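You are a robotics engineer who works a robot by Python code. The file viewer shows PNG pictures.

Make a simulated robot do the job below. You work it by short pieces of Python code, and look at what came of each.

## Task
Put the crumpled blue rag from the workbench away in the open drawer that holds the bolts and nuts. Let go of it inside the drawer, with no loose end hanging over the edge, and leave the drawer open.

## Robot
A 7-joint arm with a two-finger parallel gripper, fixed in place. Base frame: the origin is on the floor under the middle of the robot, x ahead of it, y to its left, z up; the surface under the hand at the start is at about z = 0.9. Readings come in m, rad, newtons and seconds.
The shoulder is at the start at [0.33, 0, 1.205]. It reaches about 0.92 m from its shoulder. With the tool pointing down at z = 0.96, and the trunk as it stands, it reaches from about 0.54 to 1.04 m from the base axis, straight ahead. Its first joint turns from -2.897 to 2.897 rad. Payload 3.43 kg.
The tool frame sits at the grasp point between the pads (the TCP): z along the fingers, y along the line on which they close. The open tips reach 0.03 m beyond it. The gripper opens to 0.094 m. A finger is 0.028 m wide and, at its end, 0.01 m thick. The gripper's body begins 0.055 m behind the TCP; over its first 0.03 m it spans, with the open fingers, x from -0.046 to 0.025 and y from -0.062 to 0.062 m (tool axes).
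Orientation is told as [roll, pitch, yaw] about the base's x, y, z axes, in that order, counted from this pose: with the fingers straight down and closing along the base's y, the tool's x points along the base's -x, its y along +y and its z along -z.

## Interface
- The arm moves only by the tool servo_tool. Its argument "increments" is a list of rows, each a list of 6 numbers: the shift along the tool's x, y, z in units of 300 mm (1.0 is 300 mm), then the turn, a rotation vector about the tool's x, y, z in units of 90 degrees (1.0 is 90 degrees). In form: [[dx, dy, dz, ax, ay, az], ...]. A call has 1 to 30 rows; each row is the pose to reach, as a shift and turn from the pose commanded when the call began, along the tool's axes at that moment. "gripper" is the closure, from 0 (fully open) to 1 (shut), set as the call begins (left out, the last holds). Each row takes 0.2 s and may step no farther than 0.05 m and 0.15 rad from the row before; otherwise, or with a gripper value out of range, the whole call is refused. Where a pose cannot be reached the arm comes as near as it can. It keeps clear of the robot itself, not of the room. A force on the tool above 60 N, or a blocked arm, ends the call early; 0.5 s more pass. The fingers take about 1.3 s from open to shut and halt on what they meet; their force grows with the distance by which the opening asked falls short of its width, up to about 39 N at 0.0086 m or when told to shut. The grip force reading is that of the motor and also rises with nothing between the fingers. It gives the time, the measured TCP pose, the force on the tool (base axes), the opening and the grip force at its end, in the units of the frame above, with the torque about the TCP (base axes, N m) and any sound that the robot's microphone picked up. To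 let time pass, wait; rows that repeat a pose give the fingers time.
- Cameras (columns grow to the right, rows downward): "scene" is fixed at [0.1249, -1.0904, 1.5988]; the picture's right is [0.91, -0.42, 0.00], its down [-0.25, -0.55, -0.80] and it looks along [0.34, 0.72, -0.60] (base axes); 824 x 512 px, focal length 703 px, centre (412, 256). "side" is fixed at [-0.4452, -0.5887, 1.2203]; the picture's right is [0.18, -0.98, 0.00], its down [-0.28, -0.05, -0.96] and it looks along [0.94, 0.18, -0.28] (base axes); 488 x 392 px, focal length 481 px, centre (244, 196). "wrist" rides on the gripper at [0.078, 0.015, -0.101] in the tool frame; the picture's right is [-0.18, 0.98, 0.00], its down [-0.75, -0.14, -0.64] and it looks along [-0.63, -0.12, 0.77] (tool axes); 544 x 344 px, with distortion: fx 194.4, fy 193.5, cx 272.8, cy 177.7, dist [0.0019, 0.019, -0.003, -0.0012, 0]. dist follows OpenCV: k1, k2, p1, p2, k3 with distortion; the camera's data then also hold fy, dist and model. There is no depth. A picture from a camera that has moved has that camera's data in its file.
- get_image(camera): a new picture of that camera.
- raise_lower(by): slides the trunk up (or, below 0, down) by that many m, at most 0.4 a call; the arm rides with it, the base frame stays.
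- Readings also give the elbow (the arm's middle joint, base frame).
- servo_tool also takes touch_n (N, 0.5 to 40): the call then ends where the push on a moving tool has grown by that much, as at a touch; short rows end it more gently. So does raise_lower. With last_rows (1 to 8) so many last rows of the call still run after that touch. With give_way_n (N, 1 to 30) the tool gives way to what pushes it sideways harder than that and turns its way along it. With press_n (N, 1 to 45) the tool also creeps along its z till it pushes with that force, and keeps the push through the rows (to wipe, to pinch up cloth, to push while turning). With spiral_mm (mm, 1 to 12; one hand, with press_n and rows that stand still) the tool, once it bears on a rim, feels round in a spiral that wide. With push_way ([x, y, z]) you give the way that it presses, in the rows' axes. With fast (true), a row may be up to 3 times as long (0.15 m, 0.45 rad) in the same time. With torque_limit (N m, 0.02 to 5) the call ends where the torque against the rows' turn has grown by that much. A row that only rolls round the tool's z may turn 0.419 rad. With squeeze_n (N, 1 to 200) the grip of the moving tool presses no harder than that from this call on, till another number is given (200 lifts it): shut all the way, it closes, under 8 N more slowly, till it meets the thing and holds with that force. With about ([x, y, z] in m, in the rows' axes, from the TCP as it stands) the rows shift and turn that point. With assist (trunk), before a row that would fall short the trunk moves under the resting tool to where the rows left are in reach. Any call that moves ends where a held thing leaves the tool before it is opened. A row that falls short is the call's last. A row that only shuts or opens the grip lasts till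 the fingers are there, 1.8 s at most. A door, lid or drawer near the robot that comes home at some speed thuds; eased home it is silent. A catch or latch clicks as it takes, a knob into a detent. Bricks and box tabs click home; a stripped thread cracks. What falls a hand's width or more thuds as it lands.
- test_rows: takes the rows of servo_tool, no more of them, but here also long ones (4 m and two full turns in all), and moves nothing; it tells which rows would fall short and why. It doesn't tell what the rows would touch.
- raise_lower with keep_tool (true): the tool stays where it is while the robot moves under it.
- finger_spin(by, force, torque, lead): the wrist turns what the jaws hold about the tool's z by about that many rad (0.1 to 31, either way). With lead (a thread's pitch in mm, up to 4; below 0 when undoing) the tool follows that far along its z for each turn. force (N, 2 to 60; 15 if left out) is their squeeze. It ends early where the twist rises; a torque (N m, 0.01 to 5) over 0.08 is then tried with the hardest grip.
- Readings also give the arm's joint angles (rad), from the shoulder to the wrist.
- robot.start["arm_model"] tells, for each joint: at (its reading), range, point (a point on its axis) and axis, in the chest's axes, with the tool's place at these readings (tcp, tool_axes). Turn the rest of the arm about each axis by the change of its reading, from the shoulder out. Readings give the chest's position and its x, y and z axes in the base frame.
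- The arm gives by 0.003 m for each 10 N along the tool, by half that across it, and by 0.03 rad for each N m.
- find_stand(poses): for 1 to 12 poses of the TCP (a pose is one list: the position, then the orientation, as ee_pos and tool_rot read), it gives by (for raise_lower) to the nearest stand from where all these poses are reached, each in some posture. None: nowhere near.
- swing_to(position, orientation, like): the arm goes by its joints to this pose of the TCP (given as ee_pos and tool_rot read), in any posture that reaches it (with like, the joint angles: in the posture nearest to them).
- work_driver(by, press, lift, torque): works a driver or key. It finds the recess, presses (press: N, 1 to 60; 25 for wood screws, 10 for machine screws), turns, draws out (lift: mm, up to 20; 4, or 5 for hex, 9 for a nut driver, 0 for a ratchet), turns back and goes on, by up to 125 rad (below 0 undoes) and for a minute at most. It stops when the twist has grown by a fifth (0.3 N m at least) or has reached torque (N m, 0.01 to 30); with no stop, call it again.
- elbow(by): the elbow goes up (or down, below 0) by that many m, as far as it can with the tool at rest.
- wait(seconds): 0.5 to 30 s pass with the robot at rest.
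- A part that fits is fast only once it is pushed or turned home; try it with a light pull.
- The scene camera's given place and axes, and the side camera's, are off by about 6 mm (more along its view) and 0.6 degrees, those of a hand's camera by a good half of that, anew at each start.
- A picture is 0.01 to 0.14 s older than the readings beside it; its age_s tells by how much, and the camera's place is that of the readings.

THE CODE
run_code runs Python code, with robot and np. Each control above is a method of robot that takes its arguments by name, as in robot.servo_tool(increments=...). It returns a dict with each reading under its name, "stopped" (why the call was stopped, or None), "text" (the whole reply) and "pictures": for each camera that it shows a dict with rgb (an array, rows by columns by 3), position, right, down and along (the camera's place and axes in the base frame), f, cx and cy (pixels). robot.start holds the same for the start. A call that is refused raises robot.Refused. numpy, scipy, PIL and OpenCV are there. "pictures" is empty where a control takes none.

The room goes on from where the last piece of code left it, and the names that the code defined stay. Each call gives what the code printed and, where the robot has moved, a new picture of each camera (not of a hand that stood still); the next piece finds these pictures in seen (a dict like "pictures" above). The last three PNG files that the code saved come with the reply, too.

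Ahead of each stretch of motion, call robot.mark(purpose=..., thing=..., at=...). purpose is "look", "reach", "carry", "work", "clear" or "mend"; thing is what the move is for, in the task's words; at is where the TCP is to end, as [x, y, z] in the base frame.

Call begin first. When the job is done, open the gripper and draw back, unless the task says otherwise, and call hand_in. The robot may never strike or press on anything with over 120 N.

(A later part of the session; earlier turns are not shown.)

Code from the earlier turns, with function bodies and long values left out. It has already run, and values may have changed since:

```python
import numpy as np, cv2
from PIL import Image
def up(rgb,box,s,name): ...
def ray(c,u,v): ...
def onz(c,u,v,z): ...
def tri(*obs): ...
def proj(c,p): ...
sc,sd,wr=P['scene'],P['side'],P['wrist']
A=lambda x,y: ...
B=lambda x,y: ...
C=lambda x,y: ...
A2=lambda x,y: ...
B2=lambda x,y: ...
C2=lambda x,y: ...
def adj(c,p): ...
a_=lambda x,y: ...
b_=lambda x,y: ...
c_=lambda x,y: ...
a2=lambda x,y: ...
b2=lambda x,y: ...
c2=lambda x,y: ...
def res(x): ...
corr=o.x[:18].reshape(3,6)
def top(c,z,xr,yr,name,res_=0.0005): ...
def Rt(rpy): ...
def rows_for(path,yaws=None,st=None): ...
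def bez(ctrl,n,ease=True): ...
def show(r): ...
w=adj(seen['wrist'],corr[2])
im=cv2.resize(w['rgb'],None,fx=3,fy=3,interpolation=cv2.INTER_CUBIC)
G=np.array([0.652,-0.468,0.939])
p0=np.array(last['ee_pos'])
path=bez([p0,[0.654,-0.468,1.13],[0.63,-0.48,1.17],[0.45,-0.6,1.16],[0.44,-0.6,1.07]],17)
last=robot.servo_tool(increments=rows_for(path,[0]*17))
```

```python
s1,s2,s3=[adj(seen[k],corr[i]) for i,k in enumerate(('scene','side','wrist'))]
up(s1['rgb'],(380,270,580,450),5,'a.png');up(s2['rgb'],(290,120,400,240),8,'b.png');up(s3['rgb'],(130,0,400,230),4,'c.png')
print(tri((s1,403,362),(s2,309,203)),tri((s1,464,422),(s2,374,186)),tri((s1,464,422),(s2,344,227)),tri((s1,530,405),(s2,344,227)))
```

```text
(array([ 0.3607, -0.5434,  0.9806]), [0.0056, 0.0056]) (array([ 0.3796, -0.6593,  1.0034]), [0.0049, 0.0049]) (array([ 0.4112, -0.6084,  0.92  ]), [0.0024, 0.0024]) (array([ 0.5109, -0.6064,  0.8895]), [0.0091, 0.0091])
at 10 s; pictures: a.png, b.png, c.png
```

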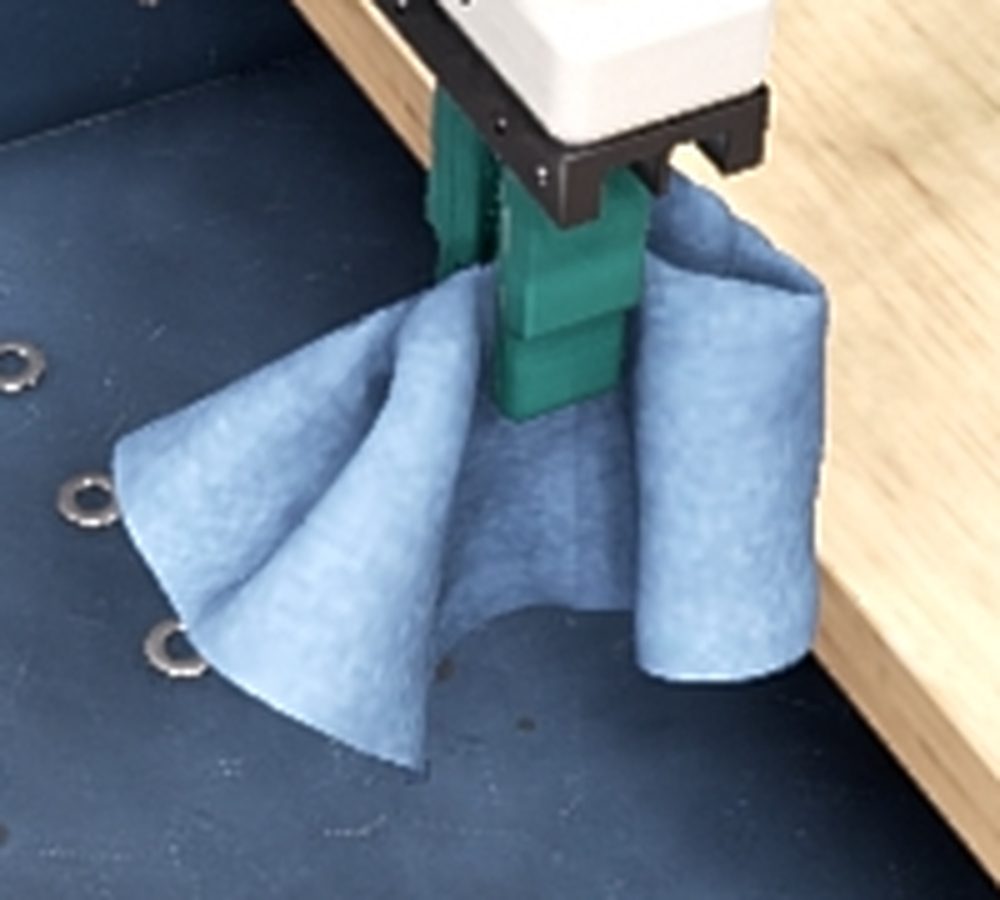

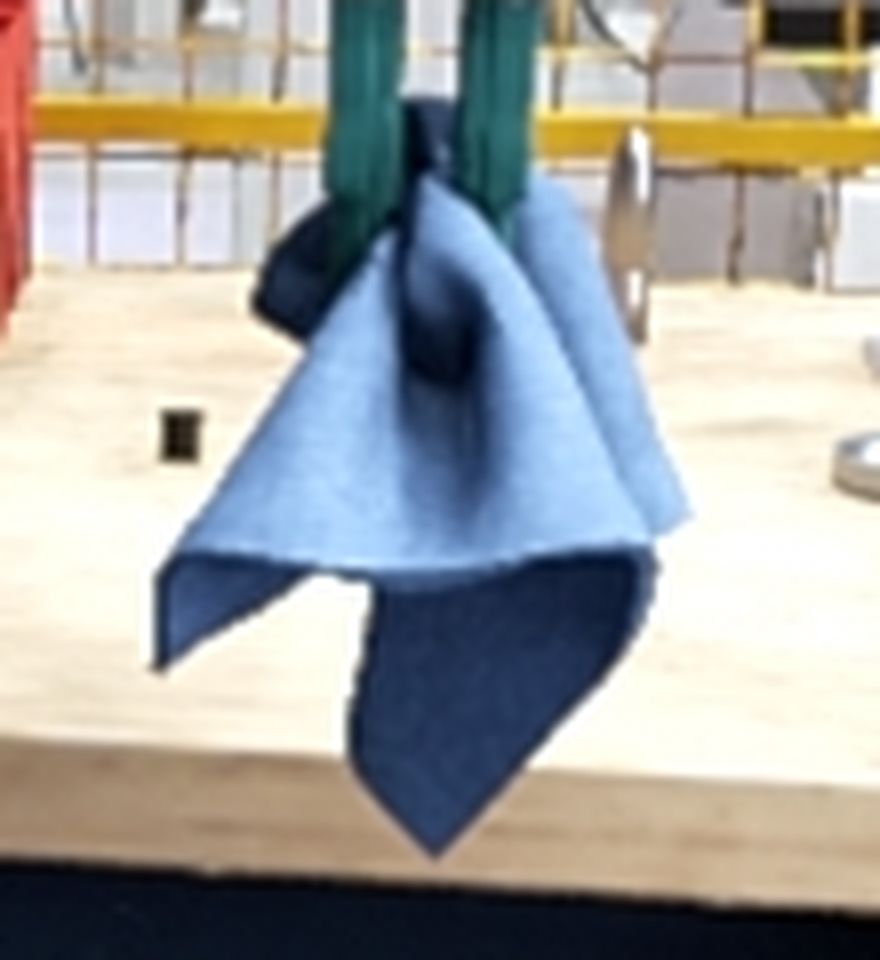

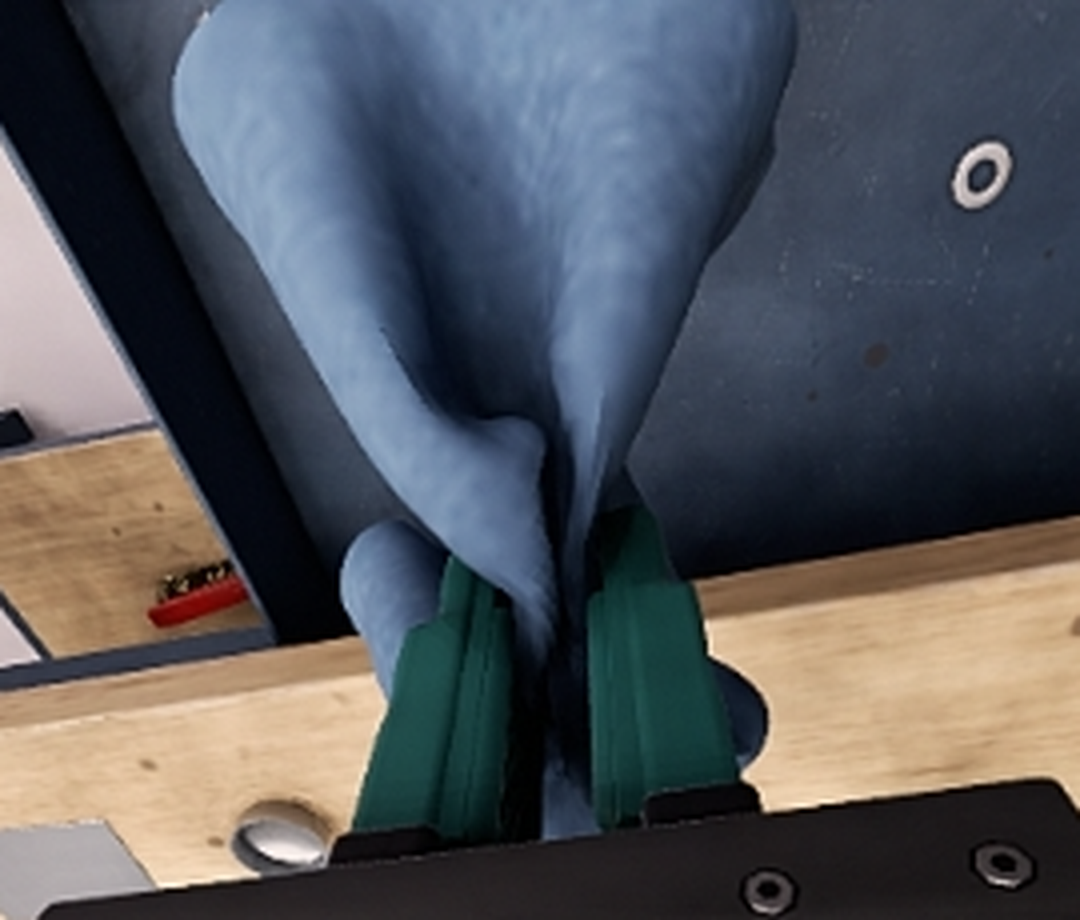

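```python
D=[0.468,-0.6,0.802]
robot.mark(purpose='carry',thing='crumpled blue rag',at=D)
path=bez([last['ee_pos'],[0.462,-0.6,0.98],[0.468,-0.6,0.9],D],14)
last=robot.servo_tool(increments=rows_for(path,[0]*14));show(last)
```

```text
time: 13.9
ee_pos: [0.4679, -0.5991, 0.8022]
tool_rot: [0.0, -0.002, 0.005]
ft_force: [0.9, 0.0, 0.8]
moment: [-0.01, -0.03, -0.01]
width: 0.016
gripper_force: 35.9
joint angles: [0.798, 1.361, 1.838, 1.311, 1.716, 1.264, 0.979]
elbow: [0.5556, -0.2808, 1.1109]
joints allow a turn about the tool's z of: [1.92, -4.538]
trunk travel left (down, up): [-0.394, 0.216]
chest position: [0.3306, -0.0003, 1.198]
chest axes: [[1.0, 0.0, -0.0001], [0.0, 1.0, 0.0001], [0.0001, -0.0001, 1.0]]
at 14 s; pictures: scene, wrist, side
```

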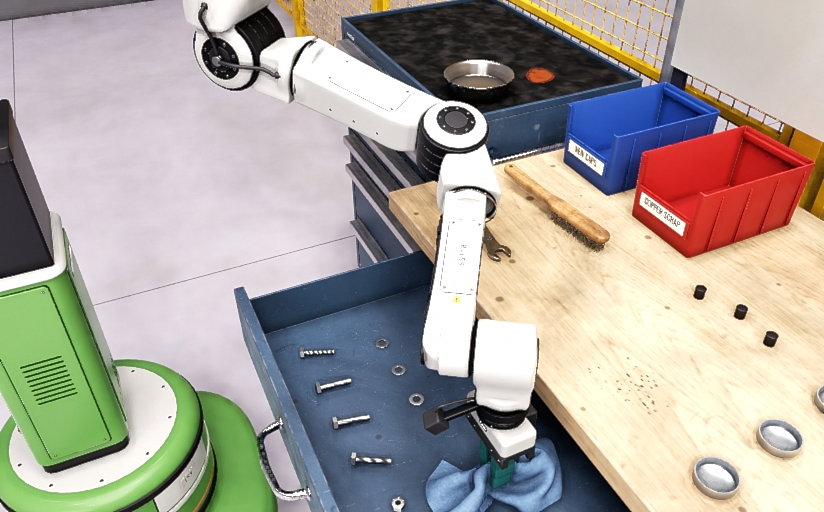

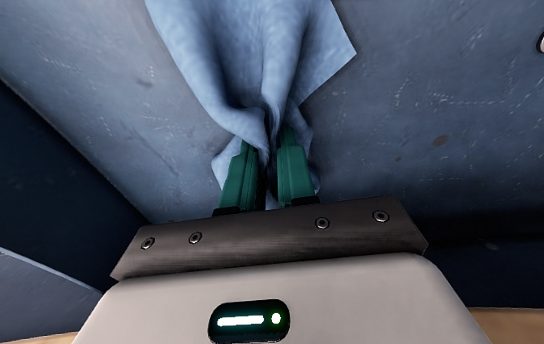

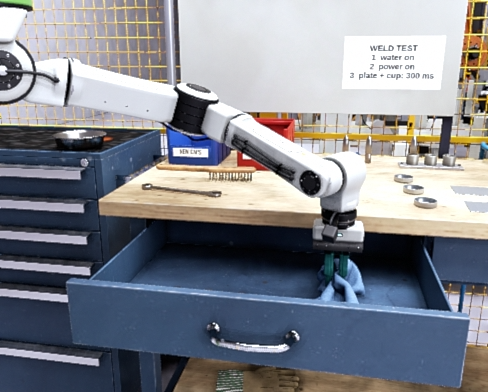

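```python
E=[0.42,-0.59,1.08]
robot.mark(purpose='clear',thing='crumpled blue rag',at=E)
last=robot.servo_tool(increments=[[0]*6],gripper=0);show(last)
path=bez([last['ee_pos'],[0.468,-0.6,0.96],E],11)
last=robot.servo_tool(increments=rows_for(path,[0]*11));show(last)
```

```text
time: 15.6
ee_pos: [0.4679, -0.5992, 0.8027]
tool_rot: [0.001, -0.002, 0.003]
ft_force: [-0.1, -0.6, 0.8]
mean force: [0.04, -0.17, 0.11]
moment: [0.01, 0.0, 0.02]
width: 0.0938
gripper_force: 0.0
joint angles: [0.798, 1.361, 1.836, 1.309, 1.712, 1.264, 0.983]
elbow: [0.555, -0.2836, 1.1131]
joints allow a turn about the tool's z of: [1.92, -4.538]
trunk travel left (down, up): [-0.394, 0.216]
chest position: [0.3306, -0.0003, 1.198]
chest axes: [[1.0, 0.0, -0.0001], [0.0, 1.0, 0.0001], [0.0001, -0.0001, 1.0]]
time: 18.2
ee_pos: [0.4211, -0.5905, 1.0812]
tool_rot: [0.001, -0.002, 0.003]
ft_force: [-0.1, -0.5, -0.2]
moment: [-0.03, 0.02, -0.01]
width: 0.0938
gripper_force: 0.1
joint angles: [0.764, 1.763, 1.538, 1.536, 1.382, 1.611, 0.831]
elbow: [0.5666, -0.2793, 1.2662]
joints allow a turn about the tool's z of: [2.094, -3.84]
trunk travel left (down, up): [-0.394, 0.216]
chest position: [0.3297, 0.0015, 1.1945]
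chest axes: [[1.0, 0.0, -0.0001], [0.0, 1.0, 0.0001], [0.0001, -0.0001, 1.0]]
at 18 s; pictures: scene, wrist, side
```

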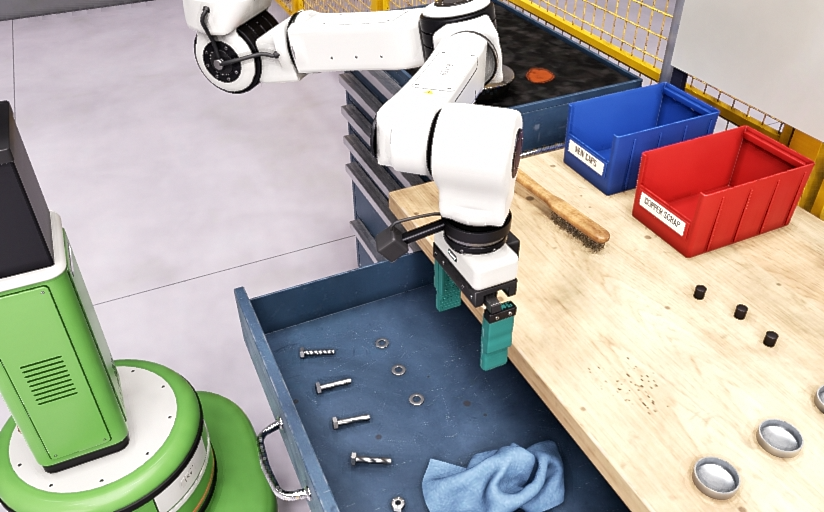

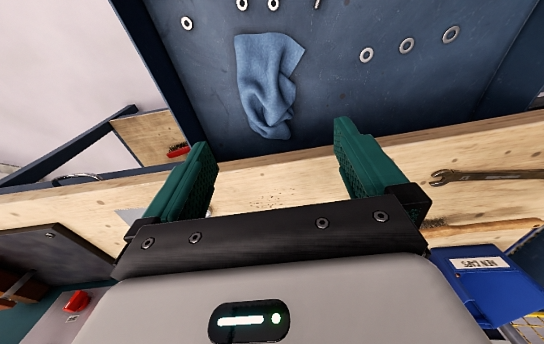

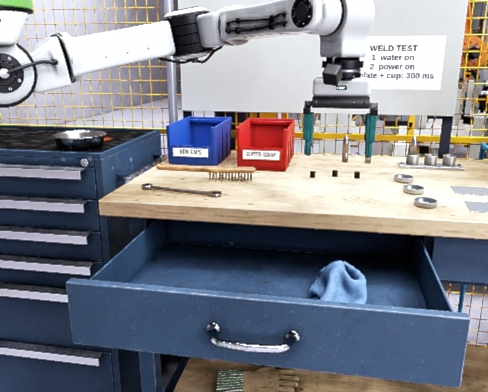

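```python
s1,s2,s3=[adj(seen[k],corr[i]) for i,k in enumerate(('scene','side','wrist'))]
print('top',tri((s1,515,446),(s2,340,261)))
for u,v in((234,36),(280,33),(305,50),(288,138),(252,130)): print(onz(s3,u,v,0.755).round(3))
a=np.hstack([sc['rgb'][260:512,220:620],s1['rgb'][260:512,220:620]]);Image.fromarray(a).resize((1600,504),Image.LANCZOS).save('a.png')
up(s3['rgb'],(130,0,480,180),4,'b.png')
up(s2['rgb'],(260,210,480,340),5,'c.png')
```

```text
top (array([ 0.4957, -0.6042,  0.8173]), [0.0056, 0.0056])
[ 0.364 -0.646  0.755]
[ 0.374 -0.565  0.755]
[ 0.407 -0.523  0.755]
[ 0.581 -0.578  0.755]
[ 0.544 -0.66   0.755]
at 18 s; pictures: a.png, b.png, c.png
```

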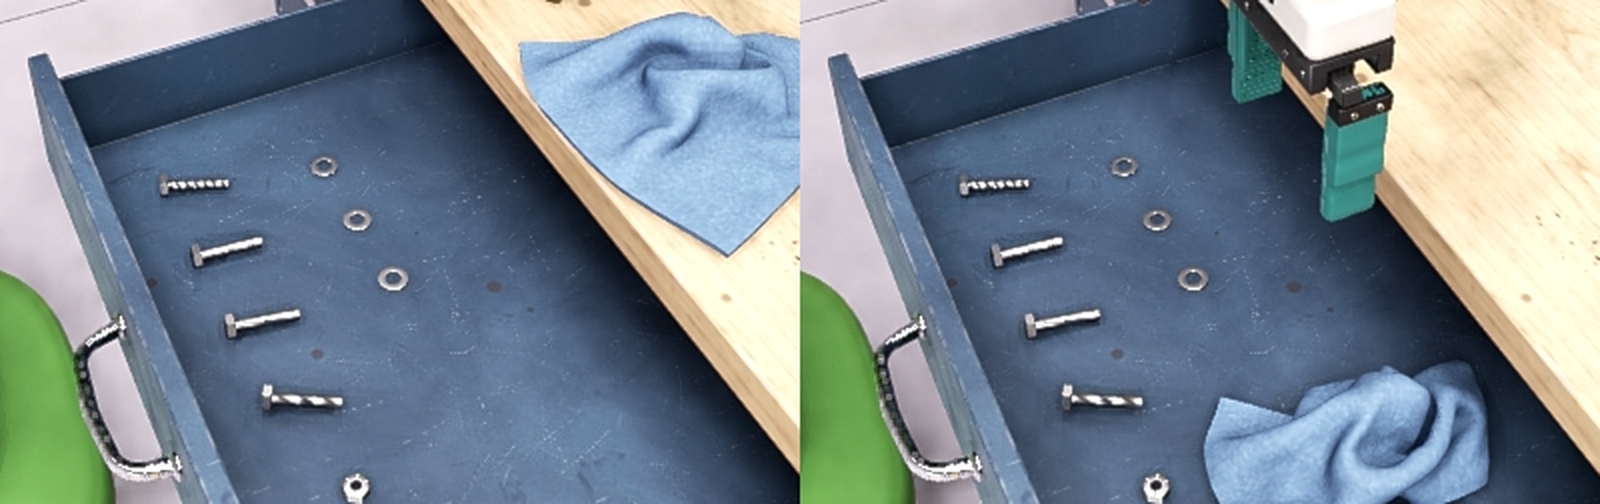

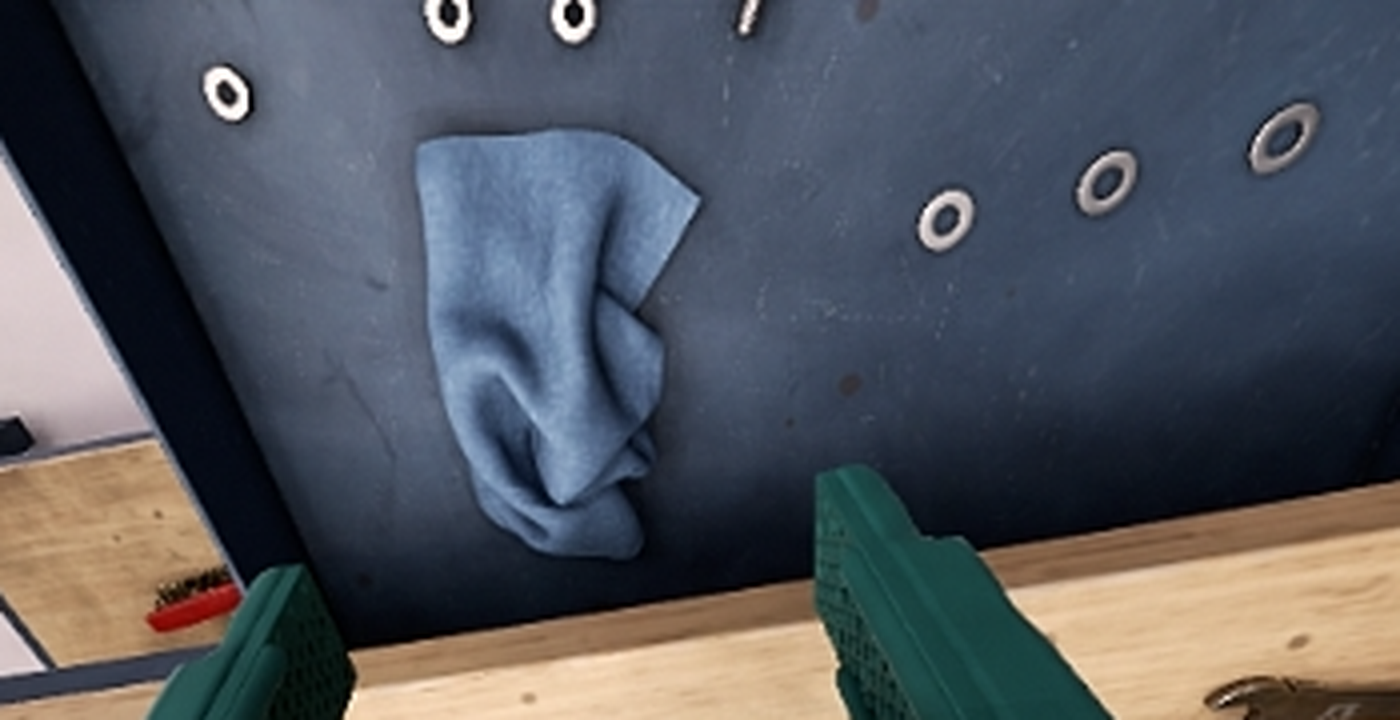

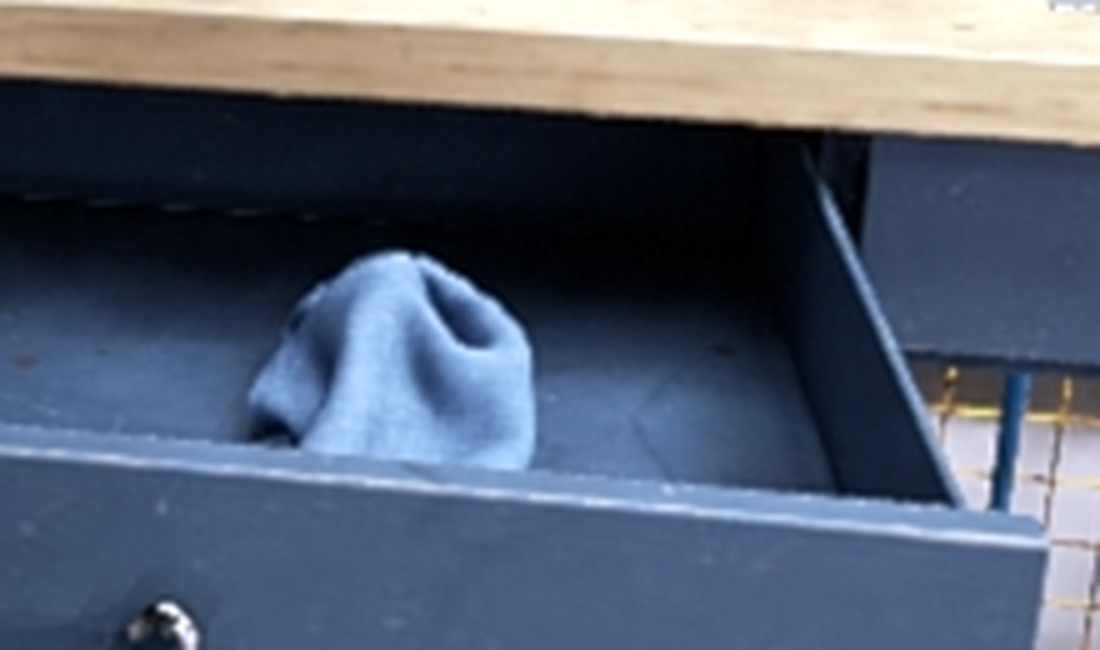

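Request:
hand_in()

```text
Handed in.
```

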